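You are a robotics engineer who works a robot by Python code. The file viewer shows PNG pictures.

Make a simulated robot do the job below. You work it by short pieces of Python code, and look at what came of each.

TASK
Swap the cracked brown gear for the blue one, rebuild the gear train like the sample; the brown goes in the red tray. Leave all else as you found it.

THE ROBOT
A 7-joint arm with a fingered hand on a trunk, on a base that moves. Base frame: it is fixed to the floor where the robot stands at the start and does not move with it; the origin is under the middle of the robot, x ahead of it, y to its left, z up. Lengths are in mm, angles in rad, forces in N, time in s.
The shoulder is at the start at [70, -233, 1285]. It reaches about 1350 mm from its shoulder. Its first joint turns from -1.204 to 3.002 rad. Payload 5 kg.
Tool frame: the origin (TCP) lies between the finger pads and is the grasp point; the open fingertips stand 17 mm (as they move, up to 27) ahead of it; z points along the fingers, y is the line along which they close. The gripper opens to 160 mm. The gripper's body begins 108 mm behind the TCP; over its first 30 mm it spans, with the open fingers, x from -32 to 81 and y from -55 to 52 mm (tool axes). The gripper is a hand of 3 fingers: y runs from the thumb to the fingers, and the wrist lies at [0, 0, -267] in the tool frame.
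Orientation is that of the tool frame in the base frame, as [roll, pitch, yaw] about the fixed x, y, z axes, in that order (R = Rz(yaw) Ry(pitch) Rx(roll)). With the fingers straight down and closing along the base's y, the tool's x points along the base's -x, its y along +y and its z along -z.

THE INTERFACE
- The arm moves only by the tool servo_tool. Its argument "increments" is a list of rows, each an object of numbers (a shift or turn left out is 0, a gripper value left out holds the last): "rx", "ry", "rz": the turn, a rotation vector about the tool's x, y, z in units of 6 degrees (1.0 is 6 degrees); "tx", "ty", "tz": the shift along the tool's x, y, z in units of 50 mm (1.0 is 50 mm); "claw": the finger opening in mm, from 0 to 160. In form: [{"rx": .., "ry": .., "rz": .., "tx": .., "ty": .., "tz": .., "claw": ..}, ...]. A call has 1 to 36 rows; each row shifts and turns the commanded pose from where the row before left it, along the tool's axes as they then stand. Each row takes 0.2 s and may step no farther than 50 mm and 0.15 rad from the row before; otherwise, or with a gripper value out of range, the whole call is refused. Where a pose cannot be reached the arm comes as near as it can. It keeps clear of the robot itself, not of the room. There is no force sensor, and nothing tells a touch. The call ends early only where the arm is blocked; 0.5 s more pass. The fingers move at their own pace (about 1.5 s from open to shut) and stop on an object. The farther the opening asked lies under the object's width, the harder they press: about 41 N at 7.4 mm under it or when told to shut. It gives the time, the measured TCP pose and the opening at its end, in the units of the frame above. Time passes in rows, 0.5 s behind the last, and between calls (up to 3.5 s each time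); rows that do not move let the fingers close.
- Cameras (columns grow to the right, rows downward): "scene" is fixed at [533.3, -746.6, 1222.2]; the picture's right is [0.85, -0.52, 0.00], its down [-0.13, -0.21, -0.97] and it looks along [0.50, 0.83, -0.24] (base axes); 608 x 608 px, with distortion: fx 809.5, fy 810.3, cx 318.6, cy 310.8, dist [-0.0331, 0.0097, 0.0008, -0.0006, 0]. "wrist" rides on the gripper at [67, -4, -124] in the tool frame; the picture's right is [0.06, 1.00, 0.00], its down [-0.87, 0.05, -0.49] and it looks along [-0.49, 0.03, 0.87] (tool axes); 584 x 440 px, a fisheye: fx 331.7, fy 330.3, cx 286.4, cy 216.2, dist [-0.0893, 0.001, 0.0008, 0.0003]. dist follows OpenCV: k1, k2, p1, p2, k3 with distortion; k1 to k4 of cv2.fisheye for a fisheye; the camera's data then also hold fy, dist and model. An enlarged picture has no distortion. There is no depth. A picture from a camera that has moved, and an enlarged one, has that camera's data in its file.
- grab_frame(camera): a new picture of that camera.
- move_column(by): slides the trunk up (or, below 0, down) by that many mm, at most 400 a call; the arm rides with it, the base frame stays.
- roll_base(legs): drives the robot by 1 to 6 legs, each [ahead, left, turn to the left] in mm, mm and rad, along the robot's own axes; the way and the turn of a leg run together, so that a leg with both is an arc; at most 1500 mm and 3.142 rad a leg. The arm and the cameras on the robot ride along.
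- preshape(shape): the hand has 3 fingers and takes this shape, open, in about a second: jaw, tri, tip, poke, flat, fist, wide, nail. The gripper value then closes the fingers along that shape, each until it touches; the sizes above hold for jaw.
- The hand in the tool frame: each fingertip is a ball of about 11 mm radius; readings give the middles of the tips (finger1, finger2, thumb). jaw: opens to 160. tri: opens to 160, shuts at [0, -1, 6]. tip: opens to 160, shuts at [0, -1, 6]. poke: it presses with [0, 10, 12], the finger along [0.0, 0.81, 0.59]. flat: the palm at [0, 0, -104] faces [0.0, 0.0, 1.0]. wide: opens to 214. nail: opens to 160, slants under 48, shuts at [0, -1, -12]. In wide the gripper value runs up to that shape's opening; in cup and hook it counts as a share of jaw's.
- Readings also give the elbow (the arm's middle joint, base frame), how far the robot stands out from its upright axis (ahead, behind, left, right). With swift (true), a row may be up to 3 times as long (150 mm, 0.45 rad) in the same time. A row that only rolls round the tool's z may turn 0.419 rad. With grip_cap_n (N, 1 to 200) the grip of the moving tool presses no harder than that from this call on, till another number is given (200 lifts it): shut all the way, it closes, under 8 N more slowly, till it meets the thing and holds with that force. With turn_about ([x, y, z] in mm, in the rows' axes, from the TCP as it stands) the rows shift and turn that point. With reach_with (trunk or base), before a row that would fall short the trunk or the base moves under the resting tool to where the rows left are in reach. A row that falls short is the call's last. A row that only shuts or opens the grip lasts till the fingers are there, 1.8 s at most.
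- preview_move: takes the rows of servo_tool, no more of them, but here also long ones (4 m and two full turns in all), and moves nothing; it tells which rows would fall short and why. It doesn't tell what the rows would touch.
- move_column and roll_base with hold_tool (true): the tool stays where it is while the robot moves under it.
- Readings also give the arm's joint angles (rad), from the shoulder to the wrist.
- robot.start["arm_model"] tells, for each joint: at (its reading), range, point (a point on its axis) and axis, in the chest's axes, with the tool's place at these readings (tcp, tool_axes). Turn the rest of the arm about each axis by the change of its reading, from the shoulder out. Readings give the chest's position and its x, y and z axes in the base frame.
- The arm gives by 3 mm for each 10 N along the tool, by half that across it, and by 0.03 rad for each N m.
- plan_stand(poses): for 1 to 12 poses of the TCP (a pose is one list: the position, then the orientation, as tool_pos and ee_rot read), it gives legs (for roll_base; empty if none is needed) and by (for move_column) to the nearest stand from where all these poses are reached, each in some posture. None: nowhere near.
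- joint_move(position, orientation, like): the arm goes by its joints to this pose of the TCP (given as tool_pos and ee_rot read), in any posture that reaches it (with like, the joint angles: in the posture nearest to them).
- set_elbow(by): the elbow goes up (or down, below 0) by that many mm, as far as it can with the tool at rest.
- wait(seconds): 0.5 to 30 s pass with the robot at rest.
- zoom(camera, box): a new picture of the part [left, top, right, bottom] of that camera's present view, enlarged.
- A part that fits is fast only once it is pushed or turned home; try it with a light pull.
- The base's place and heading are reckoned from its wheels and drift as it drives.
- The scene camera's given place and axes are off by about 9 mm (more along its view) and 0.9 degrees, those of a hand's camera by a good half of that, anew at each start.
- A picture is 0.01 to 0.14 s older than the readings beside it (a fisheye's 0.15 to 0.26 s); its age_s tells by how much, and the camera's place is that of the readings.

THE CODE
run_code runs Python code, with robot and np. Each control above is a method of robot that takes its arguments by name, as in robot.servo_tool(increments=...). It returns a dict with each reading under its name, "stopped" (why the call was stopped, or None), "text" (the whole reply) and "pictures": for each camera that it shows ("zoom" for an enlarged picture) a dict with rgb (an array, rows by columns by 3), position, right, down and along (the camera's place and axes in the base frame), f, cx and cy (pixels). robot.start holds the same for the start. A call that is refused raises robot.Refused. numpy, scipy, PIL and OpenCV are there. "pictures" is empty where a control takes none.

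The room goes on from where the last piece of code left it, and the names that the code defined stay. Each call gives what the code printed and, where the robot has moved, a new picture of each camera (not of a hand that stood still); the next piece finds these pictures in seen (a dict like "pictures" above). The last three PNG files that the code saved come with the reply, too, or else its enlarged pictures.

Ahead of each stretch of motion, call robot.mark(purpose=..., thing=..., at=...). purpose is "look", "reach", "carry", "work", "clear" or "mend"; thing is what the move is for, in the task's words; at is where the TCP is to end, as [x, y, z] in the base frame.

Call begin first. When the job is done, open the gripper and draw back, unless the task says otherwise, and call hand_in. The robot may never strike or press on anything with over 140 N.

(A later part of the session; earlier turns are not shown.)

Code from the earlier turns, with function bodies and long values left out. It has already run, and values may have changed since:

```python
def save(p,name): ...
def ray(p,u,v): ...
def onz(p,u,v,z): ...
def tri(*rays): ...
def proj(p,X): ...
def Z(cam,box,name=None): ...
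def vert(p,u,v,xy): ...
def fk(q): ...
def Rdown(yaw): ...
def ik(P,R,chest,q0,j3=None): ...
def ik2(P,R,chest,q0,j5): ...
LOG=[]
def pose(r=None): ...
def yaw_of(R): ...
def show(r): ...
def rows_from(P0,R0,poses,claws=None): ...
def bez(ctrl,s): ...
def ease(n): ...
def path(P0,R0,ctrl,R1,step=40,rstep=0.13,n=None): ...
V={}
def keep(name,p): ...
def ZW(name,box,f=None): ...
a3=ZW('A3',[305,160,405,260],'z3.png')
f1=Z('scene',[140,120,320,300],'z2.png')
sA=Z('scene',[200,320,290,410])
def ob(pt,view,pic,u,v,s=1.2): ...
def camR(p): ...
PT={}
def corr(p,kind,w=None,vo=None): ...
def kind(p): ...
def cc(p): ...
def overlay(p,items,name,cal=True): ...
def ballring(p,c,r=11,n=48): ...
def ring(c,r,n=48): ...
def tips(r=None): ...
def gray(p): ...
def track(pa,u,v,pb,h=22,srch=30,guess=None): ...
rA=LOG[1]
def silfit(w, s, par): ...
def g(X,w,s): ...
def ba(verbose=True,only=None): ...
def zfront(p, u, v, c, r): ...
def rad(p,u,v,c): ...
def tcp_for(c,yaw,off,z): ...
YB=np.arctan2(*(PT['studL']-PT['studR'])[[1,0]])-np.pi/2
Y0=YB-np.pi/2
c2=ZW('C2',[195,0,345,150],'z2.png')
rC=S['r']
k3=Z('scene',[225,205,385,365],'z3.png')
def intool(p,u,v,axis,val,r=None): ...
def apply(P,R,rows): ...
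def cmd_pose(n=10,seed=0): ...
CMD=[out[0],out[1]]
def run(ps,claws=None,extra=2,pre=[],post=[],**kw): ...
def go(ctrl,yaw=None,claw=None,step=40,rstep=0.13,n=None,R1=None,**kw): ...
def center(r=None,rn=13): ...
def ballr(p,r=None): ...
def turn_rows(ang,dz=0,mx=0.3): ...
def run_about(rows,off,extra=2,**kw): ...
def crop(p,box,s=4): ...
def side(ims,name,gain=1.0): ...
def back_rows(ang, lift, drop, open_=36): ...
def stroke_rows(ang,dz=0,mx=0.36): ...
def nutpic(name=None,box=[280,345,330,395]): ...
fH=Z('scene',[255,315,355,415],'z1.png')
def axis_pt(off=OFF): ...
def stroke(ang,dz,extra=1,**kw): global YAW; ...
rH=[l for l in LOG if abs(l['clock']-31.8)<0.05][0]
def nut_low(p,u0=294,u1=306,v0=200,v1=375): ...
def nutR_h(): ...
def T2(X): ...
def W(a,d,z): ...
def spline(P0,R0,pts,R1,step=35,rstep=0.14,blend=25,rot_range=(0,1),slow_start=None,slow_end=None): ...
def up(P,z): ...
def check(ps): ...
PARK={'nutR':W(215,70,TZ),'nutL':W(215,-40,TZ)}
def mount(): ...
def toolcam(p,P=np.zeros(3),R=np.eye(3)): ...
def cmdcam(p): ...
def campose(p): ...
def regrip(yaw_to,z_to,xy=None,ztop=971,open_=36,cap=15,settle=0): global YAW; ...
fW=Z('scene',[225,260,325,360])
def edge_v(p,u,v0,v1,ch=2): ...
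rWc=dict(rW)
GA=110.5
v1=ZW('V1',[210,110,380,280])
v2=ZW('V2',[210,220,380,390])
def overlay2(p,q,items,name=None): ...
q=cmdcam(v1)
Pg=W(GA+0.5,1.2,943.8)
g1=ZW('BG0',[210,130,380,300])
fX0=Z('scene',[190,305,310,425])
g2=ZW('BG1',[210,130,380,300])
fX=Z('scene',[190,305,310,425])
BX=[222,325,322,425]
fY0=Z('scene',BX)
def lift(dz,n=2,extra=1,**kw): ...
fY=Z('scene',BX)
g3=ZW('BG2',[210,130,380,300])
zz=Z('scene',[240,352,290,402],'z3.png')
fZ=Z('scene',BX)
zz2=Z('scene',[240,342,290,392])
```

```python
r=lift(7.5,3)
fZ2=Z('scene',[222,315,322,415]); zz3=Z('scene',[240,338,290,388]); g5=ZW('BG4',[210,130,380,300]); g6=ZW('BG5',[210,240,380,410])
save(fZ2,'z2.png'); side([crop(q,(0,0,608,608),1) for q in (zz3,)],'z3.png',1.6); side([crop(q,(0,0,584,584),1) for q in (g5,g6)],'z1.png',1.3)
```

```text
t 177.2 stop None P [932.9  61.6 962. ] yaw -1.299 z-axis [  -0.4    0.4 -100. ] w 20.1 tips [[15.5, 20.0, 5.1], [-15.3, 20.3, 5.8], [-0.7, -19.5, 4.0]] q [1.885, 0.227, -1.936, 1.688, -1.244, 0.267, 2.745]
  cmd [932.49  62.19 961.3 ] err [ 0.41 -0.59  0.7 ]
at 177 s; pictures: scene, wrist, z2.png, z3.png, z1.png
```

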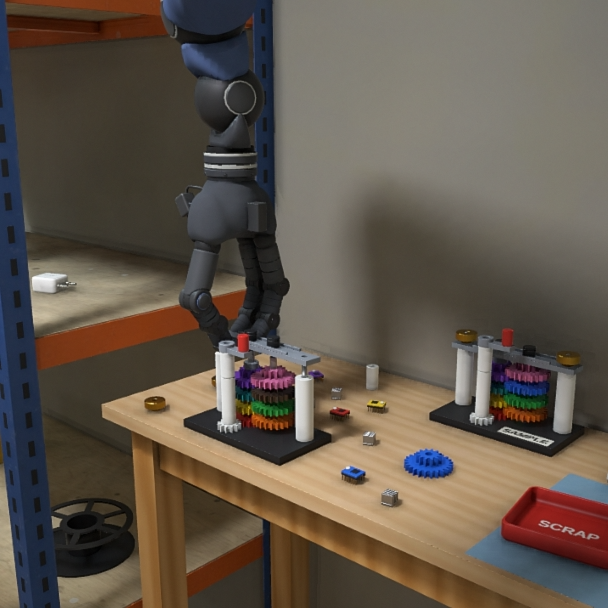

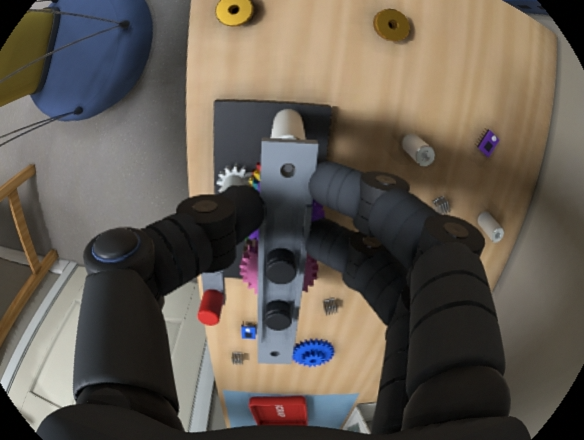

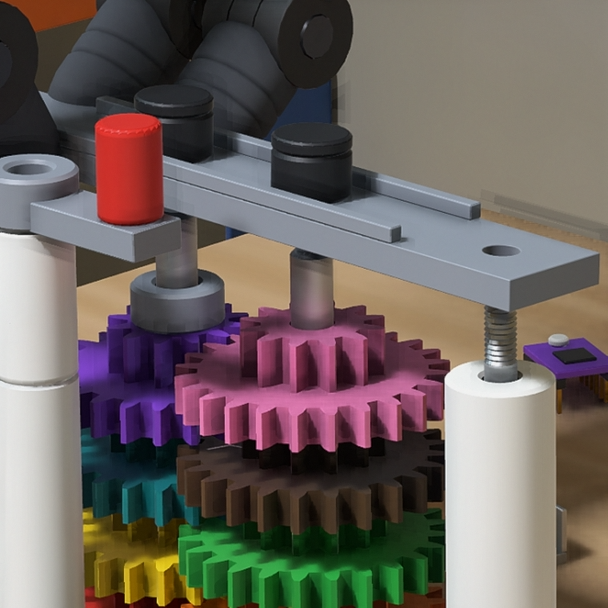

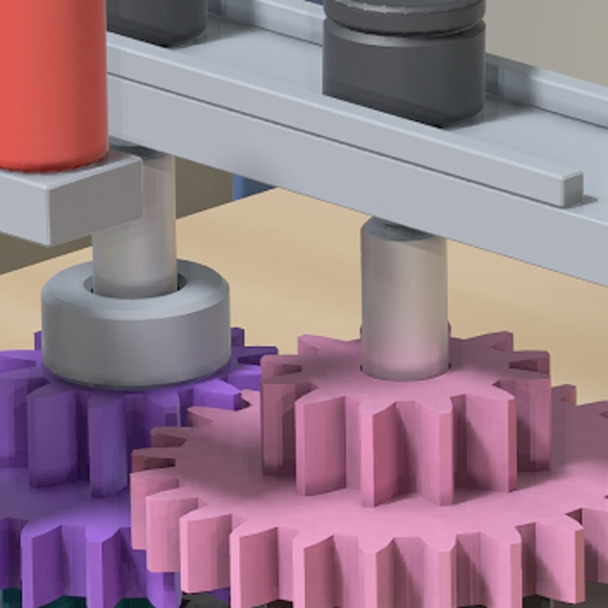

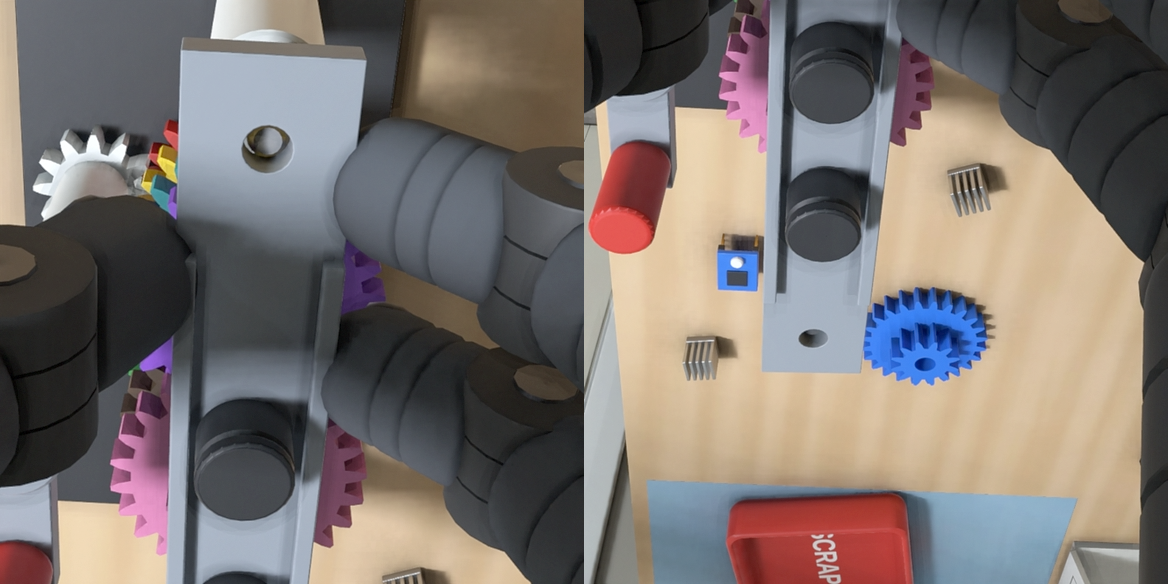

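```python
REF={'bridge_cmd':(np.array([932.49,62.19,943.8]),CMD[1].copy()),'g5':g5,'g6':g6,'g2':g2}
def tpt(p,u,v,z): return onz(toolcam(p),u,v,z)
hL=tpt(g5,268,148,4.0); hR=tpt(g6,229,339,4.0); print(hL,hR,np.linalg.norm(hL-hR),'caps',tpt(g5,244,479,-8.4),tpt(g6,239,231,-8.4),tpt(g6,246,90,-8.4))
print('nuts',T2(onz(cmdcam(seen['wrist']),235,11,864.7)),T2(onz(cmdcam(seen['wrist']),394,26,864.7)))
Pe=W(219-0.9,-23.3,877.0)
robot.mark(purpose='carry',thing='grey bridge with the two caps',at=[float(Pe[0]),float(Pe[1]),874])
ps=spline(CMD[0],CMD[1],[up(CMD[0],1004),up(Pe,1004),Pe],Rdown(YB),blend=[22,40],rot_range=(0.12,0.62),step=22,rstep=0.12,slow_start=(6,4),slow_end=(8,4))
check(ps)
for P_,R_ in ps: print(T2(P_),round(yaw_of(R_),2))
```

```text
[20.85  0.01  4.  ] [-110.17    0.26    4.  ] 131.0217314314974 caps [-25.72  -0.23  -8.4 ] [-60.75   0.24  -8.4 ] [-26.02  -0.44  -8.4 ]
nuts [213.29 -40.34 864.7 ] [213.9   69.23 864.7 ]
24 every row is in reach
[111.     1.2  965.17] -1.29
[111.     1.2  970.25] -1.29
[111.11   1.17 984.96] -1.29
[ 118.19   -0.45 1000.1 ] -1.21
[ 128.64   -2.84 1003.8 ] -1.1
[ 137.95   -4.97 1004.  ] -0.98
[ 146.34   -6.89 1004.  ] -0.87
[ 154.21   -8.68 1004.  ] -0.75
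[ 161.77  -10.41 1004.  ] -0.63
[ 169.19  -12.11 1004.  ] -0.52
[ 176.59  -13.81 1004.  ] -0.4
[ 184.11  -15.53 1003.81] -0.28
[ 191.82  -17.29 1002.7 ] -0.17
[ 199.67  -19.08 1000.07] -0.05
[207.28 -20.82 995.01] 0.06
[213.72 -22.3  986.31] 0.18
[217.75 -23.22 971.12] 0.28
[218.1  -23.3  949.82] 0.28
[218.1  -23.3  928.51] 0.28
[218.1  -23.3  907.34] 0.28
[218.1  -23.3  891.78] 0.28
[218.1 -23.3 884.6] 0.28
[218.1  -23.3  880.72] 0.28
[218.1 -23.3 877. ] 0.28
at 177 s; pictures: scene, wrist
```

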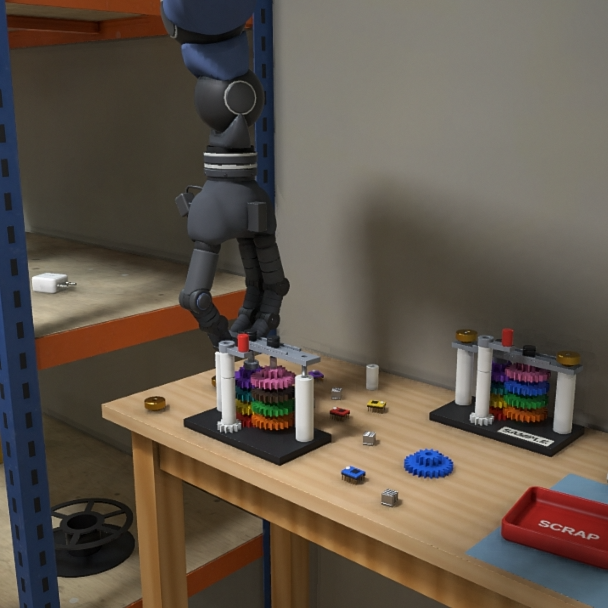

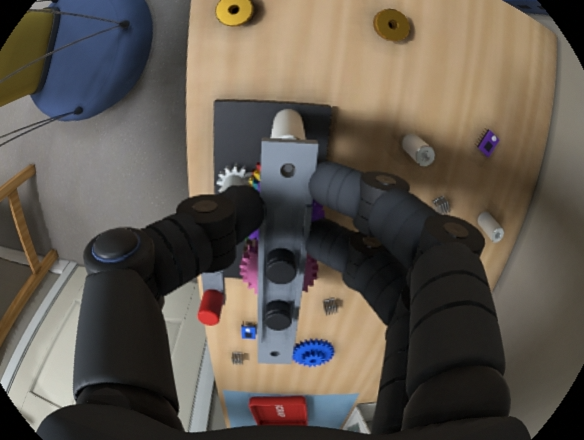

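```python
Pe=W(218.5,-23.3,900.0)
ps=spline(CMD[0],CMD[1],[up(CMD[0],1004),up(Pe,1004),Pe],Rdown(YB),blend=[22,40],rot_range=(0.13,0.7),step=20,rstep=0.12,slow_start=(6,4),slow_end=(4,5))
r=run(ps,extra=1,grip_cap_n=25); YAW=YB
g7=ZW('BG6',[210,130,380,300]); g8=ZW('BG7',[210,240,380,410]); side([crop(q,(0,0,584,584),1) for q in (g7,g8)],'z1.png',1.3)
fA1=Z('scene',[110,310,250,450],'z2.png')
```

```text
t 182.1 stop None P [878.  159.7 899.8] yaw 0.273 z-axis [   0.1    0.5 -100. ] w 20.1 tips [[15.5, 20.0, 5.1], [-15.3, 20.3, 5.8], [-0.7, -19.5, 4.0]] q [1.925, 0.026, -2.093, 1.707, -1.016, 0.279, 1.396]
  cmd [879.25 158.74 900.  ] err [-1.25  0.96 -0.2 ]
at 182 s; pictures: scene, wrist, z1.png, z2.png
```

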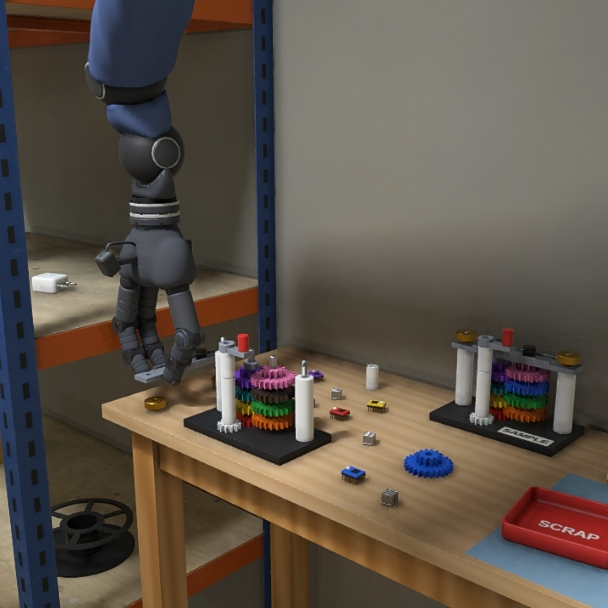

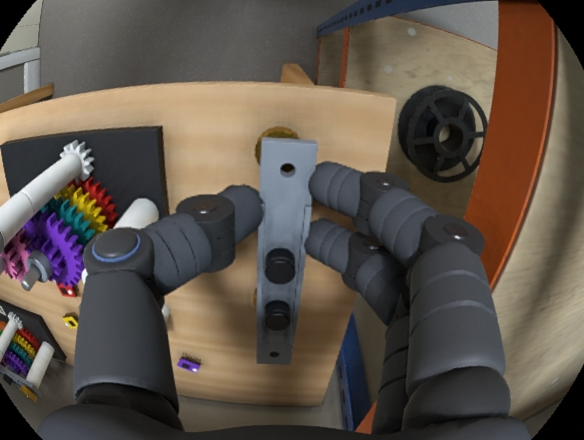

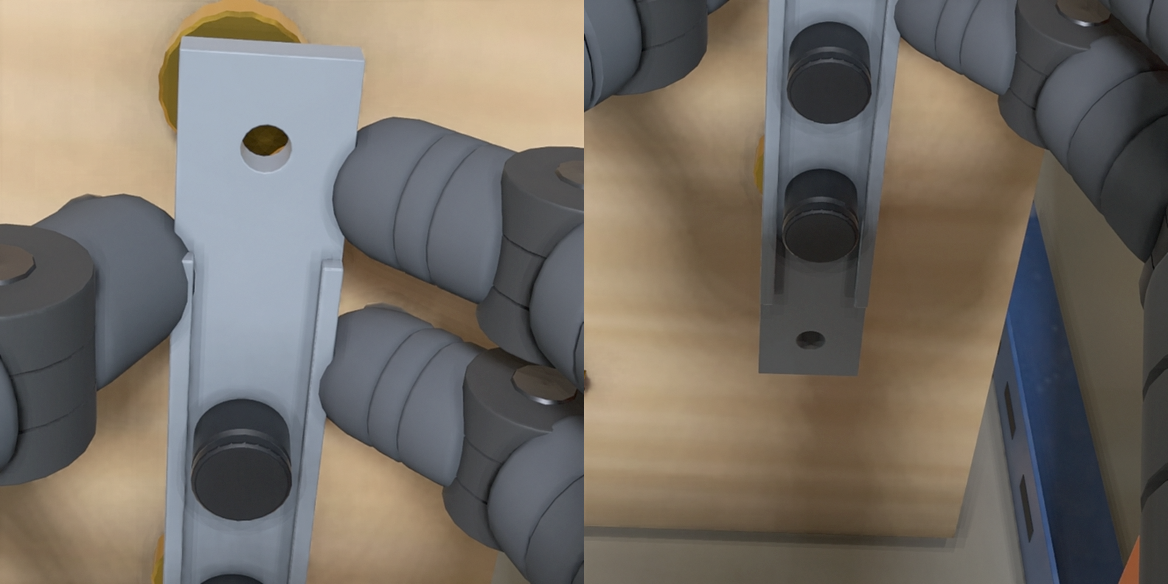

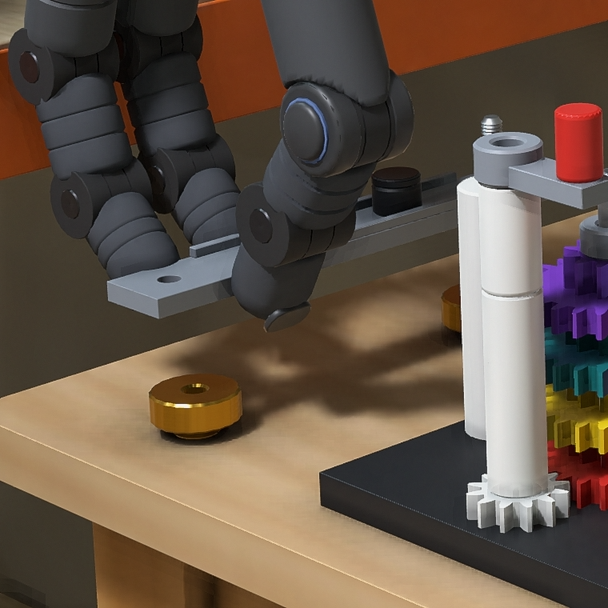

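```python
print('nut top',vert(cc(fA1),196,388,PARK['nutL_seen']))
print('bridge corner underside',vert(cc(fA1),159,319,CMD[0]+CMD[1]@np.array([34,-12,0])))
r=go([W(218.0,-23.3,880),W(218.0,-23.3,873.6)],step=8,extra=1)
fA2=Z('scene',[115,340,215,440],'z2.png'); g9=ZW('BG8',[210,130,380,300],'z1.png')
```

```text
nut top [863.27 150.35 864.11]
bridge corner underside [849.08 138.12 891.56]
t 183.6 stop None P [878.6 159.5 874.7] yaw 0.273 z-axis [   0.1    0.5 -100. ] w 20.1 tips [[15.5, 20.0, 5.1], [-15.3, 20.3, 5.8], [-0.7, -19.5, 4.0]] q [1.888, 0.021, -2.107, 1.695, -1.005, 0.248, 1.389]
  cmd [879.39 158.26 873.6 ] err [-0.79  1.24  1.1 ]
at 184 s; pictures: scene, wrist, z2.png, z1.png
```

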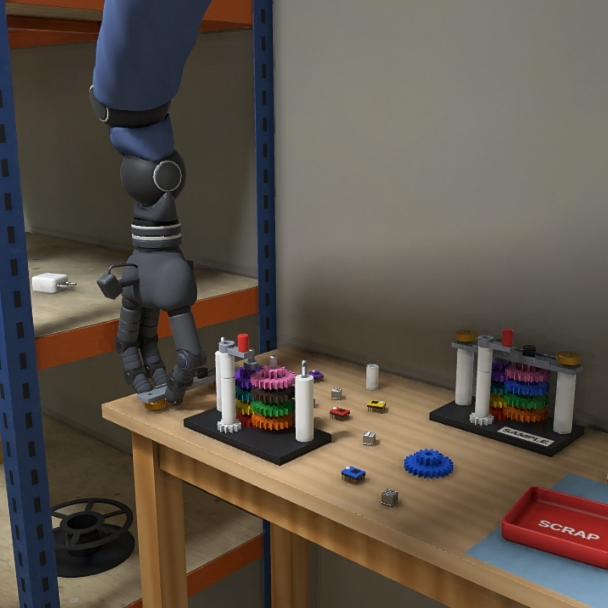

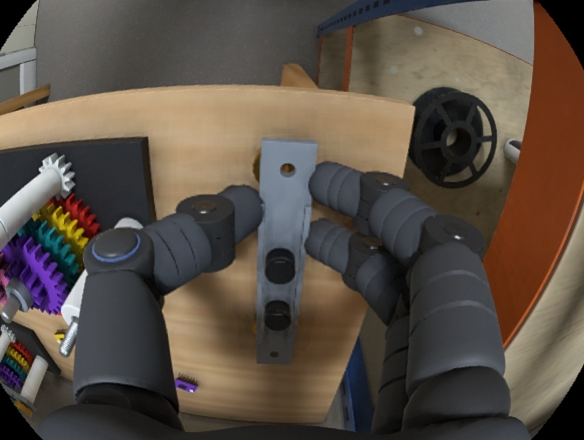

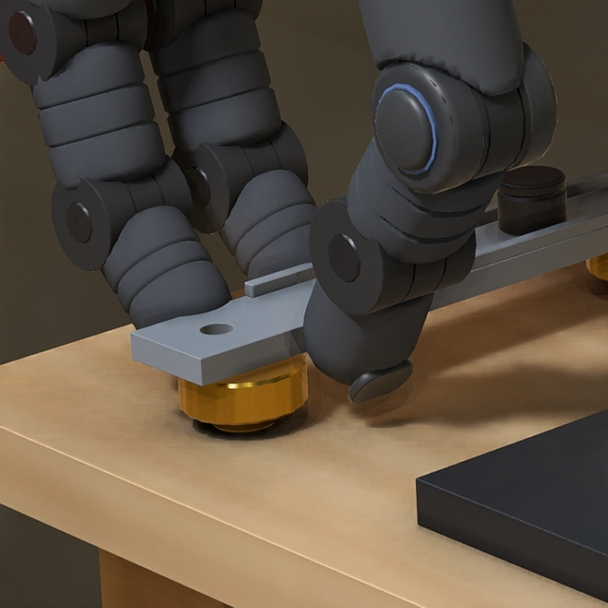

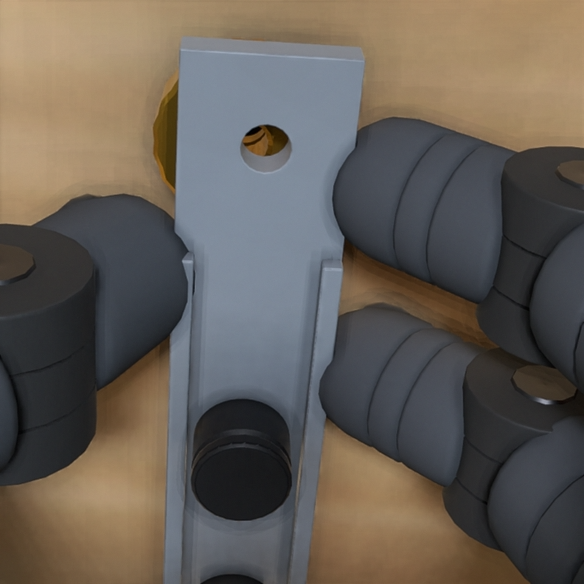

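```python
r=lift(-1.3,1,extra=0)
fA3=Z('scene',[115,340,215,440])
REF['bridge_park']=(CMD[0].copy(),CMD[1].copy())
robot.mark(purpose='clear',thing='grey bridge',at=[float(x) for x in CMD[0]])
r=run([],pre=[{'claw':33}],extra=1,grip_cap_n=25)
fA4=Z('scene',[115,340,215,440]); g10=ZW('BG9',[210,130,380,300]); g11=ZW('BG10',[210,240,380,410])
side([crop(q,(100,150,608,470),1) for q in (fA2,fA3,fA4)],'z2.png',1.3); side([crop(q,(0,0,584,584),1) for q in (g10,g11)],'z1.png',1.3)
REF['g10']=g10;REF['g11']=g11
st=Z('scene',[222,335,322,435],'z3.png')
```

```text
t 184.7 stop None P [879.7 158.7 871.4] yaw 0.272 z-axis [  -0.1    0.6 -100. ] w 20.3 tips [[15.5, 20.0, 5.1], [-15.3, 20.3, 5.8], [-0.7, -19.5, 4.0]] q [1.887, 0.021, -2.108, 1.693, -1.005, 0.246, 1.388]
  cmd [879.39 158.26 872.3 ] err [ 0.31  0.44 -0.9 ]
t 186.0 stop None P [880.  158.6 872.7] yaw 0.272 z-axis [   0.3    0.5 -100. ] w 33.5 tips [[14.9, 25.5, 5.8], [-14.9, 26.3, 6.3], [-0.3, -27.7, 5.0]] q [1.887, 0.021, -2.108, 1.693, -1.005, 0.246, 1.389]
  cmd [879.39 158.26 872.3 ] err [0.61 0.34 0.4 ]
at 186 s; pictures: scene, wrist, z2.png, z1.png, z3.png
```

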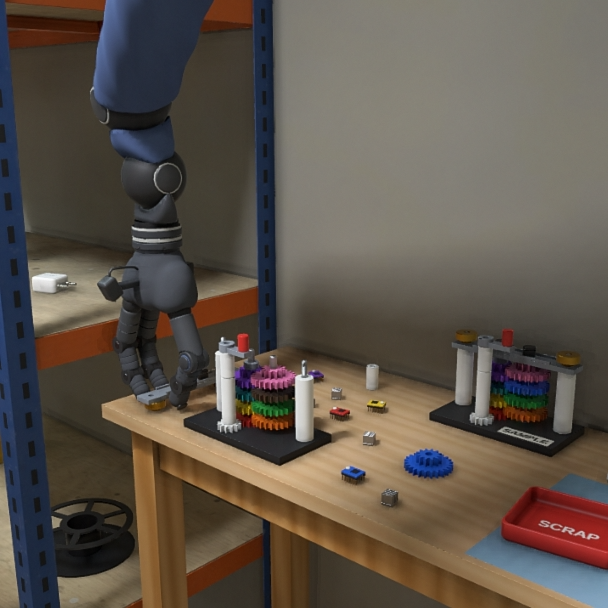

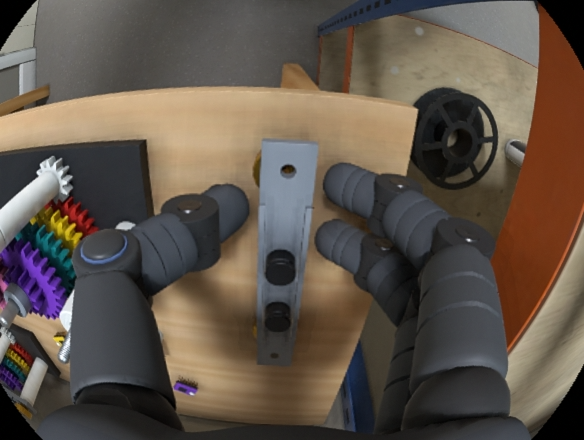

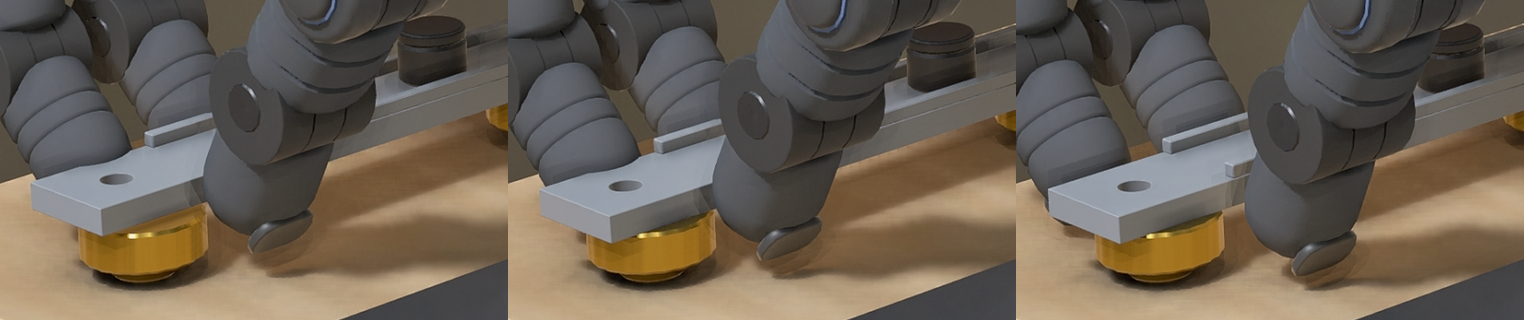

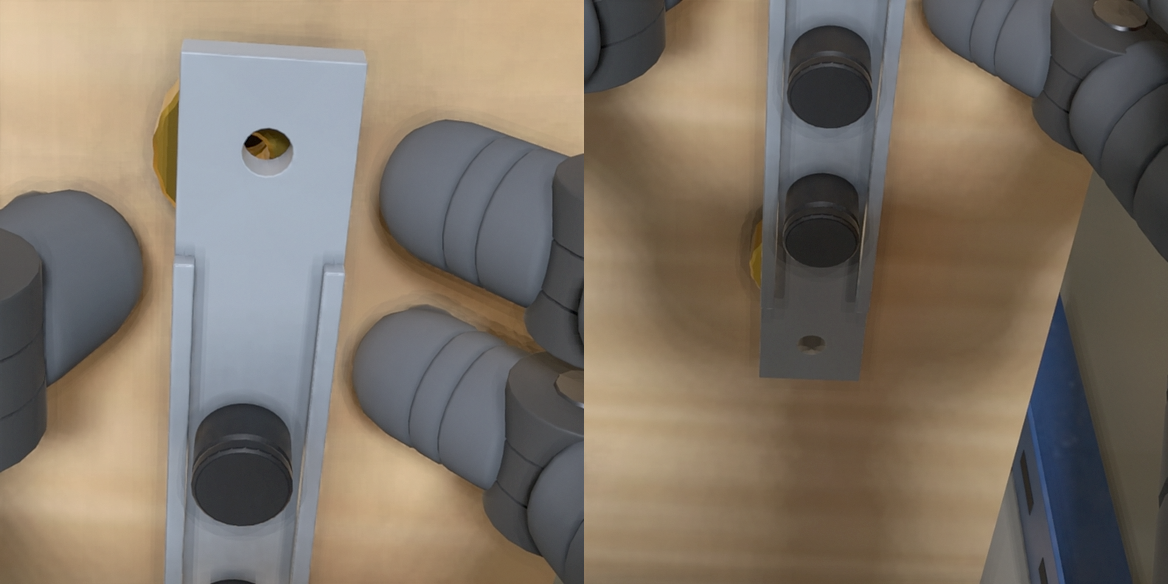

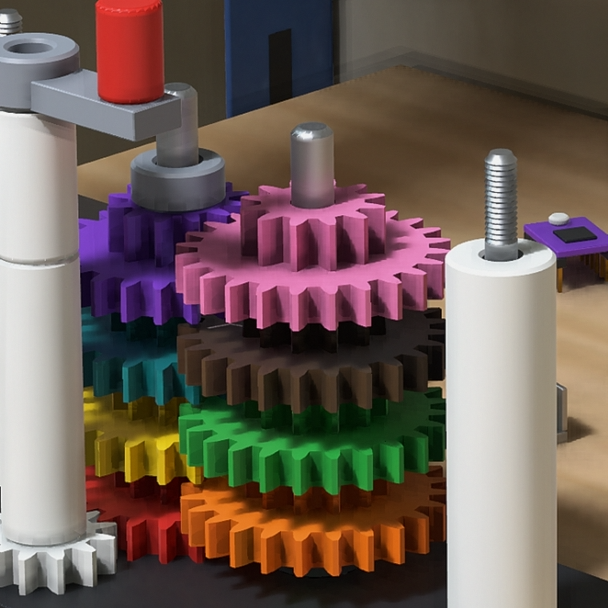

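```python
def rd(t): return [l for l in LOG if abs(l['clock']-t)<0.051][-1]
print('w118 thumb',intool(f1,456,387,0,13,rA),intool(f1,451,236,0,18,rA),'finger',intool(f1,68,344,0,27,rA),intool(f1,67,207,0,28,rA))
r_=rd(183.6); print('w20 thumb',intool(fA2,342,256,0,13,r_),intool(fA2,400,125,0,18,r_),'finger',intool(fA2,80,221,0,27,r_),intool(fA2,20,31,0,28,r_))
print('w16 thumb',intool(fH,114,156,0,-13,rH),'finger',intool(fH,499,201,0,-27,rH))
print('nail23 thumb',intool(fW,428,243,0,13,rWc),intool(fW,503,58,0,18,rWc),'finger',intool(fW,10,175,0,27,rWc))
print('nail wrist thumb',intool(seen['wrist'],190,205,0,13))
uW=V['U3']['p']; print('nail23 finger pin (wrist)',onz(toolcam(uW),570,177,-20))
def tplane(p,u,v,ax,val):
    o,d=ray(toolcam(p),u,v); return o+d*(val-o[ax])/d[ax]
print(tplane(uW,570,177,0,27),tplane(uW,537,353,0,-3))
print('base joints',intool(k3,197,120,0,0,rC),intool(k3,422,100,0,-15,rC))
cA=PT['capA'];cB=PT['capB']
print('shaft B',rad(st,291,170,cB),rad(st,335,170,cB),'top',vert(cc(st),312,128,cB),'pinion top',vert(cc(st),313,202,cB))
print('shaft A top',vert(cc(st),178,88,cA),'ring',rad(st,131,180,cA),rad(st,226,180,cA),'ring top',vert(cc(st),178,160,cA),'bottom',zfront(st,178,212,cA,8.8))
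for n,(u,v) in dict(pinktop=(330,296),pinkbot=(330,332),brtop=(300,380),brbot=(300,413)).items(): print(n,zfront(st,u,v,cB,26))
print('pink r',rad(st,175,270,cB))
print('arm end',T2(onz(cc(sA),299,228,960.3)),T2(onz(cc(sA),350,210,960.3)),'arm top/bot',vert(cc(sA),299,228,W(49,-42,0)),vert(cc(sA),299,257,W(49,-42,0)))
print('arm from wrist',T2(onz(cc(c2),212,405,960.3)),T2(onz(cc(a3),34,147,960.3)))
```

```text
w118 thumb [ 13.   -74.27 -19.57] [ 18.   -78.25 -60.97] finger [ 27.    75.32 -18.62] [ 28.    71.01 -60.06]
w20 thumb [ 13.   -33.63 -18.31] [ 18.   -60.56 -53.3 ] finger [ 27.    35.96 -12.62] [ 28.    51.88 -50.82]
w16 thumb [-13.   -31.79 -18.13] finger [-27.    33.62 -12.17]
nail23 thumb [ 13.   -47.86 -20.68] [ 18.   -70.18 -57.16] finger [ 27.    44.04 -20.46]
nail wrist thumb [ 13.   -38.02 -15.68]
nail23 finger pin (wrist) [ 25.89  43.16 -20.  ]
[ 27.    42.07 -22.54] [ -3.    44.87 -21.34]
base joints [   0.    -38.41 -107.12] [ -15.     35.41 -105.67]
shaft B -3.796871872887251 4.316523277199548 top [949.07   0.74 946.98] pinion top [949.06   0.75 932.6 ]
shaft A top [939.45  35.33 947.08] ring -8.696306800893018 9.280833319522138 ring top [939.19  35.47 932.77] bottom 925.3874688421809
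pinktop 923.4694765858683
pinkbot 916.5781533742248
brtop 907.4708194025941
brbot 901.0920511072238
pink r -25.535179810197913
arm end [ 47.18 -44.04 960.3 ] [ 47.96 -32.07 960.3 ] arm top/bot [907.87  -9.22 959.43] [907.77  -9.17 954.56]
arm from wrist [ 50.65 -30.22 960.3 ] [ 49.75 -41.79 960.3 ]
at 186 s; pictures: none, as the robot has not moved
```

```python
def links(kind_,yb,shape='jaw'):
    """joint centres (y,z) of one digit whose ball stands at |y|=yb"""
    if shape=='jaw':
        if kind_=='t':
            xs=[19.5,31,72]; K=(np.interp(yb,xs,[33,41.7,74.3]),np.interp(yb,xs,[-18.2,-18.2,-19.6])); M=(np.interp(yb,xs,[60,63,78.3]),np.interp(yb,xs,[-53.3,-55,-61])); return [(yb,4.9),K,M,(38,-107)]
        xs=[20,28.7,70.2]; K=(np.interp(yb,xs,[36,45.2,75.3]),np.interp(yb,xs,[-12.6,-13.4,-18.6])); M=(np.interp(yb,xs,[52,57.7,71]),np.interp(yb,xs,[-50.8,-52.4,-60])); return [(yb,6),K,M,(35,-106)]
    if kind_=='t': return [(yb,-13.2),(yb+23.8,-20.7),(70+(yb-24)*0.45,-57),(38,-107)]
    return [(yb,-12.2),(yb+22.8,-21),(58+(yb-21)*0.45,-58),(35,-106)]
def digit(kind_,x,yb,shape='jaw'):
    s=-1 if kind_=='t' else 1; J=np.array([[x,s*y,z] for y,z in links(kind_,yb,shape)]); rr=[11.7,12.5,14] if kind_=='t' else [10.4,11,12]
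    sp=[]
    for i in range(3):
        for t in np.linspace(0,1,[5,7,6][i]): sp.append(np.r_[J[i]*(1-t)+J[i+1]*t,rr[i]])
    for i,(R_,hw) in ((1,(12,13) if kind_=='t' else (10.5,12)),(2,(14,16) if kind_=='t' else (11.5,13))):
        for a in np.linspace(0,2*np.pi,12,endpoint=False):
            for sx in (-1,1): sp.append(np.r_[J[i]+[sx*(hw-1),(R_-1)*np.cos(a),(R_-1)*np.sin(a)],1])
    d=J[0]-J[1]; d/=np.linalg.norm(d); b=np.array([0,s*abs(d[2]),abs(d[1])]); r0=rr[0]
    for al,bk in ((r0-1.2,r0-4.3),(2,r0+0.5)):
        for sx in (-6,0,6): sp.append(np.r_[J[0]+al*d+bk*b+[sx,0,0],0.8])
    return np.array(sp)
def hand(yt,y1,y2,shape='jaw'): return np.vstack([digit('t',0,yt,shape),digit('f',15,y1,shape),digit('f',-15,y2,shape)])
AA,AB=83.65,47.5
def cyl(a,d,r,z0,z1): return ('c',a,d,r,z0,z1)
FIX={'postR':cyl(0,0,10,861,934.1),'studR':cyl(0,0,3,861,952.8),'postL':cyl(130.9,0,10,861,934.1),'studL':cyl(130.9,0,3,861,952.8),
 'col':cyl(83.7,-35.9,8,861,954),'hub':cyl(83.7,-35.9,9,954,963.2),'knob':cyl(57.1,-35.8,5.9,959,977.2),'arm':('b',49.8,83,-42,-30,954.5,959.5),
 'shA':cyl(AA,0,4,861,947),'shB':cyl(AB,0,4,861,947)}
def gear(a,z0,nm): return {nm+'W':cyl(a,0,26,z0,z0+6.6),nm+'P':cyl(a,0,14,z0,z0+16)}
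ZG={'pink':916.8,'purple':908.8,'brown':900.8,'teal':892.8,'green':884.8}
def sdf(ob,Q):
    if ob[0]=='c':
        dr=np.hypot(Q[...,0]-ob[1],Q[...,1]-ob[2])-ob[3]; dz=np.maximum(ob[4]-Q[...,2],Q[...,2]-ob[5]); q=np.stack([dr,dz],-1)
    else:
        q=np.stack([np.maximum(ob[1+2*k]-Q[...,k],Q[...,k]-ob[2+2*k]) for k in range(3)],-1)
    return np.linalg.norm(np.maximum(q,0),axis=-1)+np.minimum(q.max(-1),0)
def place(H,a,d,z,phi):
    # phi: direction of tool y in (along,depth) coordinates, from +along toward +depth; tool x is then phi-90deg
    ey=np.array([np.cos(phi),np.sin(phi)]); ex=np.array([np.sin(phi),-np.cos(phi)])
    xy=np.array([a,d])+H[:,:1]*ex+H[:,1:2]*ey; return np.c_[xy,z-H[:,2]]
def clear(H,a,d,zs,phi,obs):
    Q=np.array([place(H,a,d,z,phi) for z in zs]); out={k:(sdf(o,Q)-H[:,3]).min() for k,o in obs.items()}
    k=min(out,key=out.get); return out[k],k
def grip_geom(e,R_,rt=9.2,rf=8.0):
    # gear centre at tool x=e ; returns ball |y| values and the centre's y
    dt=np.sqrt((R_+rt)**2-e**2); d1=np.sqrt(max((R_+rf)**2-(15-e)**2,1)); d2=np.sqrt(max((R_+rf)**2-(15+e)**2,1))
    c=(dt-2.4-(d1+d2)/2)/2; return dt-c,d1+c,d2+c,c
def evalgrip(name,a0,phi,e,zt,obs,R_=26,shape='jaw',gap=3.5):
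    yt,y1,y2,c=grip_geom(e,R_)
    ey=np.array([np.cos(phi),np.sin(phi)]); ex=np.array([np.sin(phi),-np.cos(phi)]); a,d=np.array([a0,0])-e*ex-c*ey
    yo=max(yt-1.2,y1+1.2,y2+1.2)+2.5+gap
    c1=clear(hand(yt,y1,y2,shape),a,d,np.arange(zt,zt+949-ZG[name],2),phi,obs)
    c2=clear(hand(yo+1.2,yo-1.2,yo-1.2,shape),a,d,np.arange(zt,1000,2),phi,obs)
    return min(c1,c2),c1,c2
OB={'pink':{**FIX,**gear(AA,ZG['purple'],'purple'),'ring':cyl(AA,0,9,924,932.8),**gear(AB,ZG['brown'],'brown')},
    'purple':{**FIX,**gear(AB,ZG['brown'],'brown'),**gear(AA,ZG['teal'],'teal')},
    'brown':{**FIX,**gear(AA,ZG['teal'],'teal'),**gear(AB,ZG['green'],'green')}}
def search(name,a0,zt,R_=26,shape='jaw',es=(0,3,6,9),sg=(-1,1)):
    for e0 in es:
        best=[]
        for s in (sg if e0 else (1,)):
            for ph in range(-180,180,3):
                m=evalgrip(name,a0,np.radians(ph),s*e0,zt,OB[name],R_,shape); best.append((round(m[0][0],1),ph,s*e0,(round(m[1][0],1),m[1][1]),(round(m[2][0],1),m[2][1])))
        best.sort(reverse=True); print(name,shape,[tuple(map(str,b)) for b in best[:2]])
search('pink',AB,ZG['pink']+4.5+5.5); search('purple',AA,ZG['purple']+4.5+5.5)
search('pink',AB,ZG['pink']+6.6+0.3-1.5,14,'nail',es=(0,)); search('purple',AA,ZG['purple']+6.6+0.3-1.5,14,'nail',es=(0,3))
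```

```text
pink jaw [('-2.6', '-126', '0', "(np.float64(-2.6), 'purpleW')", "(np.float64(-0.3), 'purpleW')"), ('-3.3', '78', '0', "(np.float64(-3.3), 'arm')", "(np.float64(-2.3), 'arm')")]
pink jaw [('-0.5', '-126', '-3', "(np.float64(-0.5), 'purpleW')", "(np.float64(2.3), 'postR')"), ('-0.7', '-123', '-3', "(np.float64(-0.7), 'arm')", "(np.float64(2.4), 'arm')")]
pink jaw [('1.4', '78', '6', "(np.float64(1.4), 'purpleW')", "(np.float64(4.0), 'arm')"), ('0.7', '81', '6', "(np.float64(0.7), 'arm')", "(np.float64(1.8), 'arm')")]
pink jaw [('3.1', '81', '9', "(np.float64(3.1), 'brownW')", "(np.float64(4.9), 'arm')"), ('3.1', '78', '9', "(np.float64(3.1), 'brownW')", "(np.float64(7.1), 'arm')")]
purple jaw [('-5.0', '120', '0', "(np.float64(-5.0), 'brownW')", "(np.float64(-5.0), 'brownW')"), ('-5.1', '117', '0', "(np.float64(-5.1), 'hub')", "(np.float64(-5.0), 'brownW')")]
purple jaw [('-4.9', '114', '-3', "(np.float64(-4.9), 'brownW')", "(np.float64(-2.9), 'brownW')"), ('-5.0', '126', '-3', "(np.float64(-5.0), 'brownW')", "(np.float64(-5.0), 'brownW')")]
purple jaw [('-3.2', '111', '-6', "(np.float64(-3.2), 'hub')", "(np.float64(0.2), 'hub')"), ('-3.6', '114', '-6', "(np.float64(-3.6), 'brownW')", "(np.float64(-0.7), 'brownW')")]
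purple jaw [('-0.3', '111', '-9', "(np.float64(-0.3), 'brownW')", "(np.float64(2.9), 'hub')"), ('-1.6', '114', '-9', "(np.float64(-1.6), 'brownW')", "(np.float64(1.5), 'brownW')")]
pink nail [('-0.2', '72', '0', "(np.float64(-0.2), 'purpleP')", "(np.float64(-0.2), 'purpleP')"), ('-1.0', '69', '0', "(np.float64(-1.0), 'purpleP')", "(np.float64(-0.2), 'purpleP')")]
purple nail [('-2.1', '129', '0', "(np.float64(-2.1), 'brownP')", "(np.float64(-2.1), 'brownP')"), ('-2.1', '126', '0', "(np.float64(-2.1), 'brownP')", "(np.float64(-2.1), 'brownP')")]
purple nail [('-1.3', '120', '-3', "(np.float64(-1.3), 'brownP')", "(np.float64(-0.2), 'brownP')"), ('-1.8', '117', '-3', "(np.float64(-1.8), 'hub')", "(np.float64(-1.4), 'hub')")]
at 186 s; pictures: none, as the robot has not moved
```

```python
_digit=digit
def digit(kind_,x,yb,shape='jaw'):
    sp=_digit(kind_,x,yb,shape)
    if shape=='nail':
        s=-1 if kind_=='t' else 1; tip=8.9 if kind_=='t' else 7.5
        sp[-6:]=[[x+sx,s*(yb-a),-2.6,0.8] for a in (tip-0.8,0) for sx in (-5.7,0,5.7)]
    return sp
def evaln(name,a0,phi,e=0,dz=-7,wo=27,c=1.1):
    ey=np.array([np.cos(phi),np.sin(phi)]); ex=np.array([np.sin(phi),-np.cos(phi)]); a,d=np.array([a0,0])-e*ex-c*ey; zt=ZG[name]+16+dz
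    c1=clear(hand(21.5,18.6,18.6,'nail'),a,d,np.arange(zt,zt+950-ZG[name],2),phi,OB[name])
    c2=clear(hand(wo/2+12.5,wo/2+9.6,wo/2+9.6,'nail'),a,d,np.arange(zt,1000,2),phi,OB[name])
    return c1,c2
for name,a0 in (('pink',AB),('purple',AA),('brown',AB)):
    res=[]
    for ph in range(-180,180,2):
        c1,c2=evaln(name,a0,np.radians(ph)); res.append((round(float(min(c1[0],c2[0])),1),ph,(round(float(c1[0]),1),c1[1]),(round(float(c2[0]),1),c2[1])))
    print(name)
    for i,x in enumerate(res):
        if x[0]>-4 and x[0]>=res[i-1][0] and x[0]>=res[(i+1)%len(res)][0]: print('  ',res[i-1],x,res[(i+1)%len(res)])
```

```text
pink
   (-1.5, -144, (-1.3, 'studR'), (-1.5, 'studR')) (-0.9, -142, (-0.3, 'arm'), (-0.9, 'postR')) (-0.9, -140, (-0.9, 'arm'), (-0.5, 'postR'))
   (-0.9, -142, (-0.3, 'arm'), (-0.9, 'postR')) (-0.9, -140, (-0.9, 'arm'), (-0.5, 'postR')) (-1.5, -138, (-1.5, 'arm'), (-0.8, 'arm'))
   (0.2, 66, (0.2, 'ring'), (1.3, 'ring')) (0.8, 68, (0.8, 'ring'), (1.7, 'arm')) (0.7, 70, (0.8, 'arm'), (0.7, 'arm'))
purple
   (-0.6, 124, (-0.6, 'hub'), (-0.5, 'hub')) (-0.1, 126, (-0.0, 'shB'), (-0.1, 'shB')) (-0.9, 128, (-0.9, 'shB'), (-0.9, 'shB'))
brown
   (-3.9, -136, (-3.9, 'postR'), (-3.9, 'postR')) (-2.8, -134, (-2.8, 'postR'), (-2.6, 'arm')) (-3.5, -132, (-3.2, 'arm'), (-3.5, 'arm'))
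   (2.5, 62, (2.5, 'shA'), (2.8, 'tealP')) (2.8, 64, (2.8, 'tealP'), (2.8, 'tealP')) (2.6, 66, (2.8, 'arm'), (2.6, 'arm'))
at 186 s; pictures: none, as the robot has not moved
```

```python
def cl1(name,a0,phi,zt,H,c=1.1):
    ey=np.array([np.cos(phi),np.sin(phi)]); a,d=np.array([a0,0])-c*ey; return clear(H,a,d,[zt],phi,OB[name])
Hc=hand(21.5,18.6,18.6,'nail'); Ho=hand(26,23.1,23.1,'nail')
for name,a0,rg in (('pink',AB,range(40,95,1)),('purple',AA,range(105,150,1)),('brown',AB,range(40,95,1))):
    print(name)
    for zt in np.arange(ZG[name]+9,975,4):
        cs=[(min(cl1(name,a0,np.radians(ph),zt,Hc),cl1(name,a0,np.radians(ph),zt,Ho)),ph) for ph in rg]
        b=max(cs); good=[ph for (c_,k),ph in cs if c_>2]
        print('  z %.0f best %d clr %.1f %s'%(zt,b[1],b[0][0],b[0][1]),'>2mm:',(good[0],good[-1]) if good else None)
```

```text
pink
  z 926 best 72 clr 2.1 ring >2mm: (72, 72)
  z 930 best 69 clr 3.3 arm >2mm: (64, 70)
  z 934 best 66 clr 3.8 arm >2mm: (61, 69)
  z 938 best 64 clr 3.5 shA >2mm: (60, 67)
  z 942 best 62 clr 4.3 shA >2mm: (54, 67)
  z 946 best 59 clr 5.7 shA >2mm: (48, 67)
  z 950 best 57 clr 6.9 arm >2mm: (40, 68)
  z 954 best 53 clr 9.5 shA >2mm: (40, 72)
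  z 958 best 48 clr 12.8 shA >2mm: (40, 73)
  z 962 best 40 clr 16.7 knob >2mm: (40, 73)
  z 966 best 40 clr 16.8 knob >2mm: (40, 74)
  z 970 best 40 clr 17.3 knob >2mm: (40, 76)
  z 974 best 40 clr 18.3 knob >2mm: (40, 83)
purple
  z 918 best 124 clr 0.4 col >2mm: None
  z 922 best 124 clr 0.4 col >2mm: None
  z 926 best 124 clr 0.4 col >2mm: None
  z 930 best 124 clr 0.4 col >2mm: None
  z 934 best 125 clr 0.3 shB >2mm: None
  z 938 best 126 clr 0.3 shB >2mm: None
  z 942 best 128 clr 1.4 hub >2mm: None
  z 946 best 130 clr 2.3 hub >2mm: (130, 142)
  z 950 best 149 clr 5.6 shB >2mm: (130, 149)
  z 954 best 149 clr 9.4 shB >2mm: (129, 149)
  z 958 best 149 clr 11.7 hub >2mm: (125, 149)
  z 962 best 149 clr 13.3 hub >2mm: (117, 149)
  z 966 best 149 clr 15.4 hub >2mm: (105, 149)
  z 970 best 147 clr 17.1 knob >2mm: (105, 149)
  z 974 best 145 clr 18.8 knob >2mm: (105, 149)
brown
  z 910 best 89 clr 4.9 arm >2mm: (61, 94)
  z 914 best 77 clr 6.8 tealP >2mm: (61, 93)
  z 918 best 73 clr 6.1 arm >2mm: (61, 84)
  z 922 best 69 clr 4.9 shA >2mm: (61, 74)
  z 926 best 68 clr 4.5 shA >2mm: (61, 72)
  z 930 best 67 clr 4.2 shA >2mm: (61, 70)
  z 934 best 66 clr 3.8 arm >2mm: (61, 69)
  z 938 best 64 clr 3.5 shA >2mm: (60, 67)
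  z 942 best 62 clr 4.3 shA >2mm: (54, 67)
  z 946 best 59 clr 5.7 shA >2mm: (48, 67)
  z 950 best 57 clr 6.9 arm >2mm: (40, 68)
  z 954 best 53 clr 9.5 shA >2mm: (40, 72)
  z 958 best 48 clr 12.8 shA >2mm: (40, 73)
  z 962 best 40 clr 16.7 knob >2mm: (40, 73)
  z 966 best 40 clr 16.8 knob >2mm: (40, 74)
  z 970 best 40 clr 17.3 knob >2mm: (40, 76)
  z 974 best 40 clr 18.3 knob >2mm: (40, 83)
at 186 s; pictures: none, as the robot has not moved
```

```python
def yawphi(deg): return YB-np.radians(deg)
SB=W(AB,0.5,0); SA=W(AA+0.3,0.6,0)
Pe=tcp_for(SB,yawphi(64),(0,1.1),1002)
robot.mark(purpose='reach',thing='pink gear',at=[float(Pe[0]),float(Pe[1]),926])
ps=spline(CMD[0],CMD[1],[up(CMD[0],1008),Pe],Rdown(yawphi(64)),blend=[35],rot_range=(0.36,1),rstep=0.145,slow_start=(10,7))
r=run(ps,extra=0)
r=show(robot.preshape(shape='nail'))
r=go([up(Pe,972)],claw=27,step=7,extra=5); YAW=yawphi(64)
h1=ZW('PK1',[215,120,365,270],'z1.png'); fP1=Z('scene',[215,305,335,425],'z2.png'); print(campose(h1)[0])
```

```text
t 189.6 stop None P [ 948.7   -0.7 1000.6] yaw -0.844 z-axis [  -0.1    0.5 -100. ] w 33.5 tips [[14.9, 25.5, 5.8], [-14.9, 26.3, 6.3], [-0.3, -27.7, 5.0]] q [1.981, 0.311, -2.004, 1.721, -1.21, 0.339, 2.234]
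  cmd [ 948.54    0.23 1002.  ] err [ 0.16 -0.93 -1.4 ]
t 190.5 stop None P [ 948.7   -0.5 1000.7] yaw -0.842 z-axis [  -0.1    0.4 -100. ] w 149.4 tips [[15.3, 88.4, 6.6], [-14.9, 89.3, 6.9], [-0.2, -89.9, 5.2]] q [1.981, 0.309, -2.004, 1.721, -1.21, 0.339, 2.234]
t 193.5 stop None P [947.   -0.4 971.7] yaw -0.842 z-axis [  -0.1    0.4 -100. ] w 28.7 tips [[14.6, 25.1, -12.7], [-15.1, 24.2, -10.7], [-0.2, -26.2, -12.6]] q [1.943, 0.307, -2.012, 1.721, -1.196, 0.3, 2.238]
  cmd [948.54   0.23 972.  ] err [-1.54 -0.63 -0.3 ]
[949.12   1.01 971.79]
at 194 s; pictures: scene, wrist, z1.png, z2.png
```

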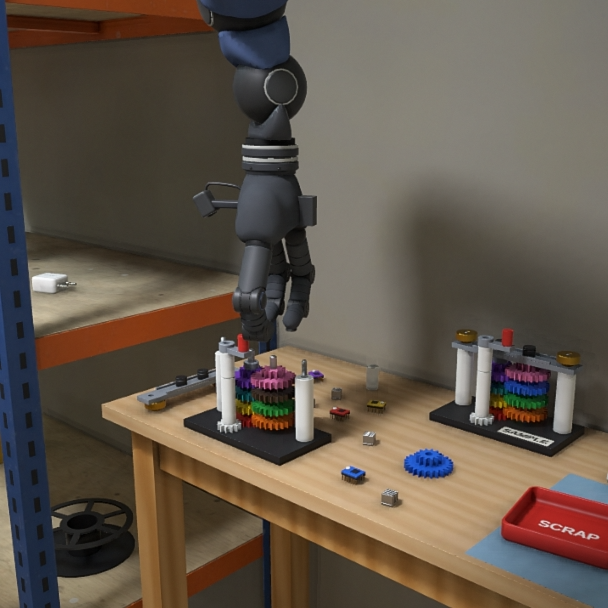

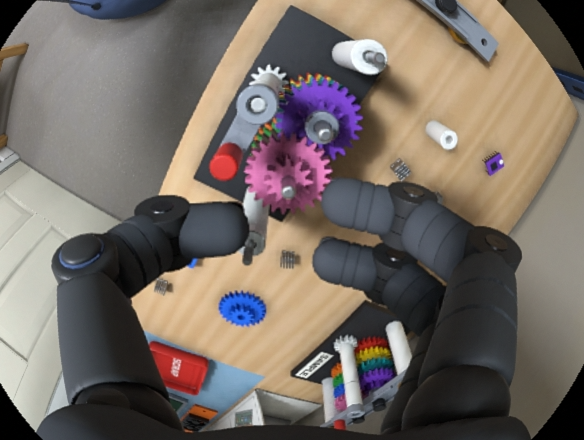

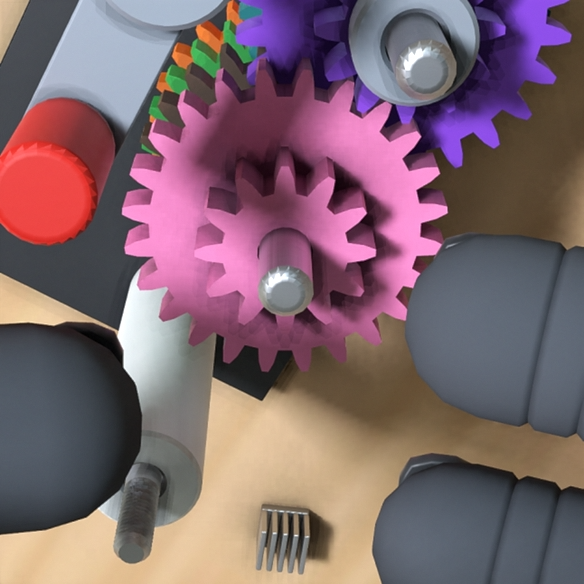

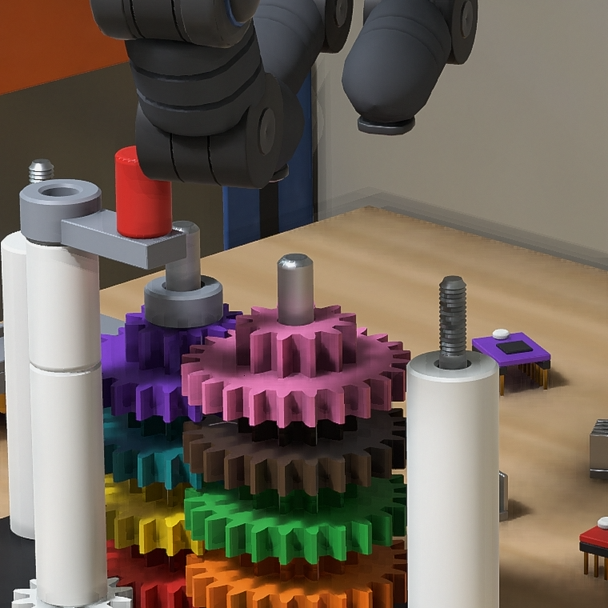

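```python
q=cmdcam(h1); XB=onz(q,285,293,947.0); print(T2(XB),T2(onz(q,426,70,947.0)),T2(onz(q,286,252,932.7)),'knob',T2(onz(q,44,195,977.2)))
def helix(c,off,pts,vmax=8):
    """pts: [(z,phi)], about the vertical axis at c; starts from the commanded pose"""
    zs=[p[0] for p in pts]; ph=[p[1] for p in pts]; z0=CMD[0][2]
    L=abs(zs[-1]-z0); n=1
    while np.diff(np.r_[0,ease(n)]).max()*L>vmax: n+=1
    y0=yaw_of(CMD[1]); p0=np.degrees(YB-y0); p0=p0+360*np.round((ph[0]-p0)/360)
    zz=[z0]+zs; pp=[p0]+ph; o=np.argsort(zz)
    d0=CMD[0]-tcp_for(c,yawphi(p0),off,z0); out=[]
    for e in ease(n):
        z=z0+(zs[-1]-z0)*e; y=yawphi(np.interp(z,np.array(zz)[o],np.array(pp)[o]))
        out.append((tcp_for(c,y,off,z)+d0*max(0,1-abs(z-z0)/min(12,L)),Rdown(y)))
    return out
NOFF=(0,1.1)
r=run(helix(XB,NOFF,[(945,62),(934,66),(926.2,70)],vmax=10),extra=1)
h2=ZW('PK2',[215,140,365,290]); fP2=Z('scene',[225,330,325,430])
side([crop(h2,(0,0,584,584),1),crop(fP2,(0,0,608,584),1)],'z1.png',1.3); print(campose(h2)[0])
```

```text
[ 47.49   0.87 947.  ] [ 83.87   0.74 947.  ] [ 47.57   1.   932.7 ] knob [ 57.18 -34.98 977.2 ]
t 195.9 stop None P [947.8   1.  925.5] yaw -0.946 z-axis [   0.     0.3 -100. ] w 27.7 tips [[14.6, 25.1, -12.7], [-15.1, 24.2, -10.7], [-0.2, -26.2, -12.6]] q [1.88, 0.3, -2.025, 1.71, -1.175, 0.239, 2.337]
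  cmd [948.82   0.42 926.2 ] err [-1.02  0.58 -0.7 ]
[949.06   0.37 925.21]
at 196 s; pictures: scene, wrist, z1.png
```

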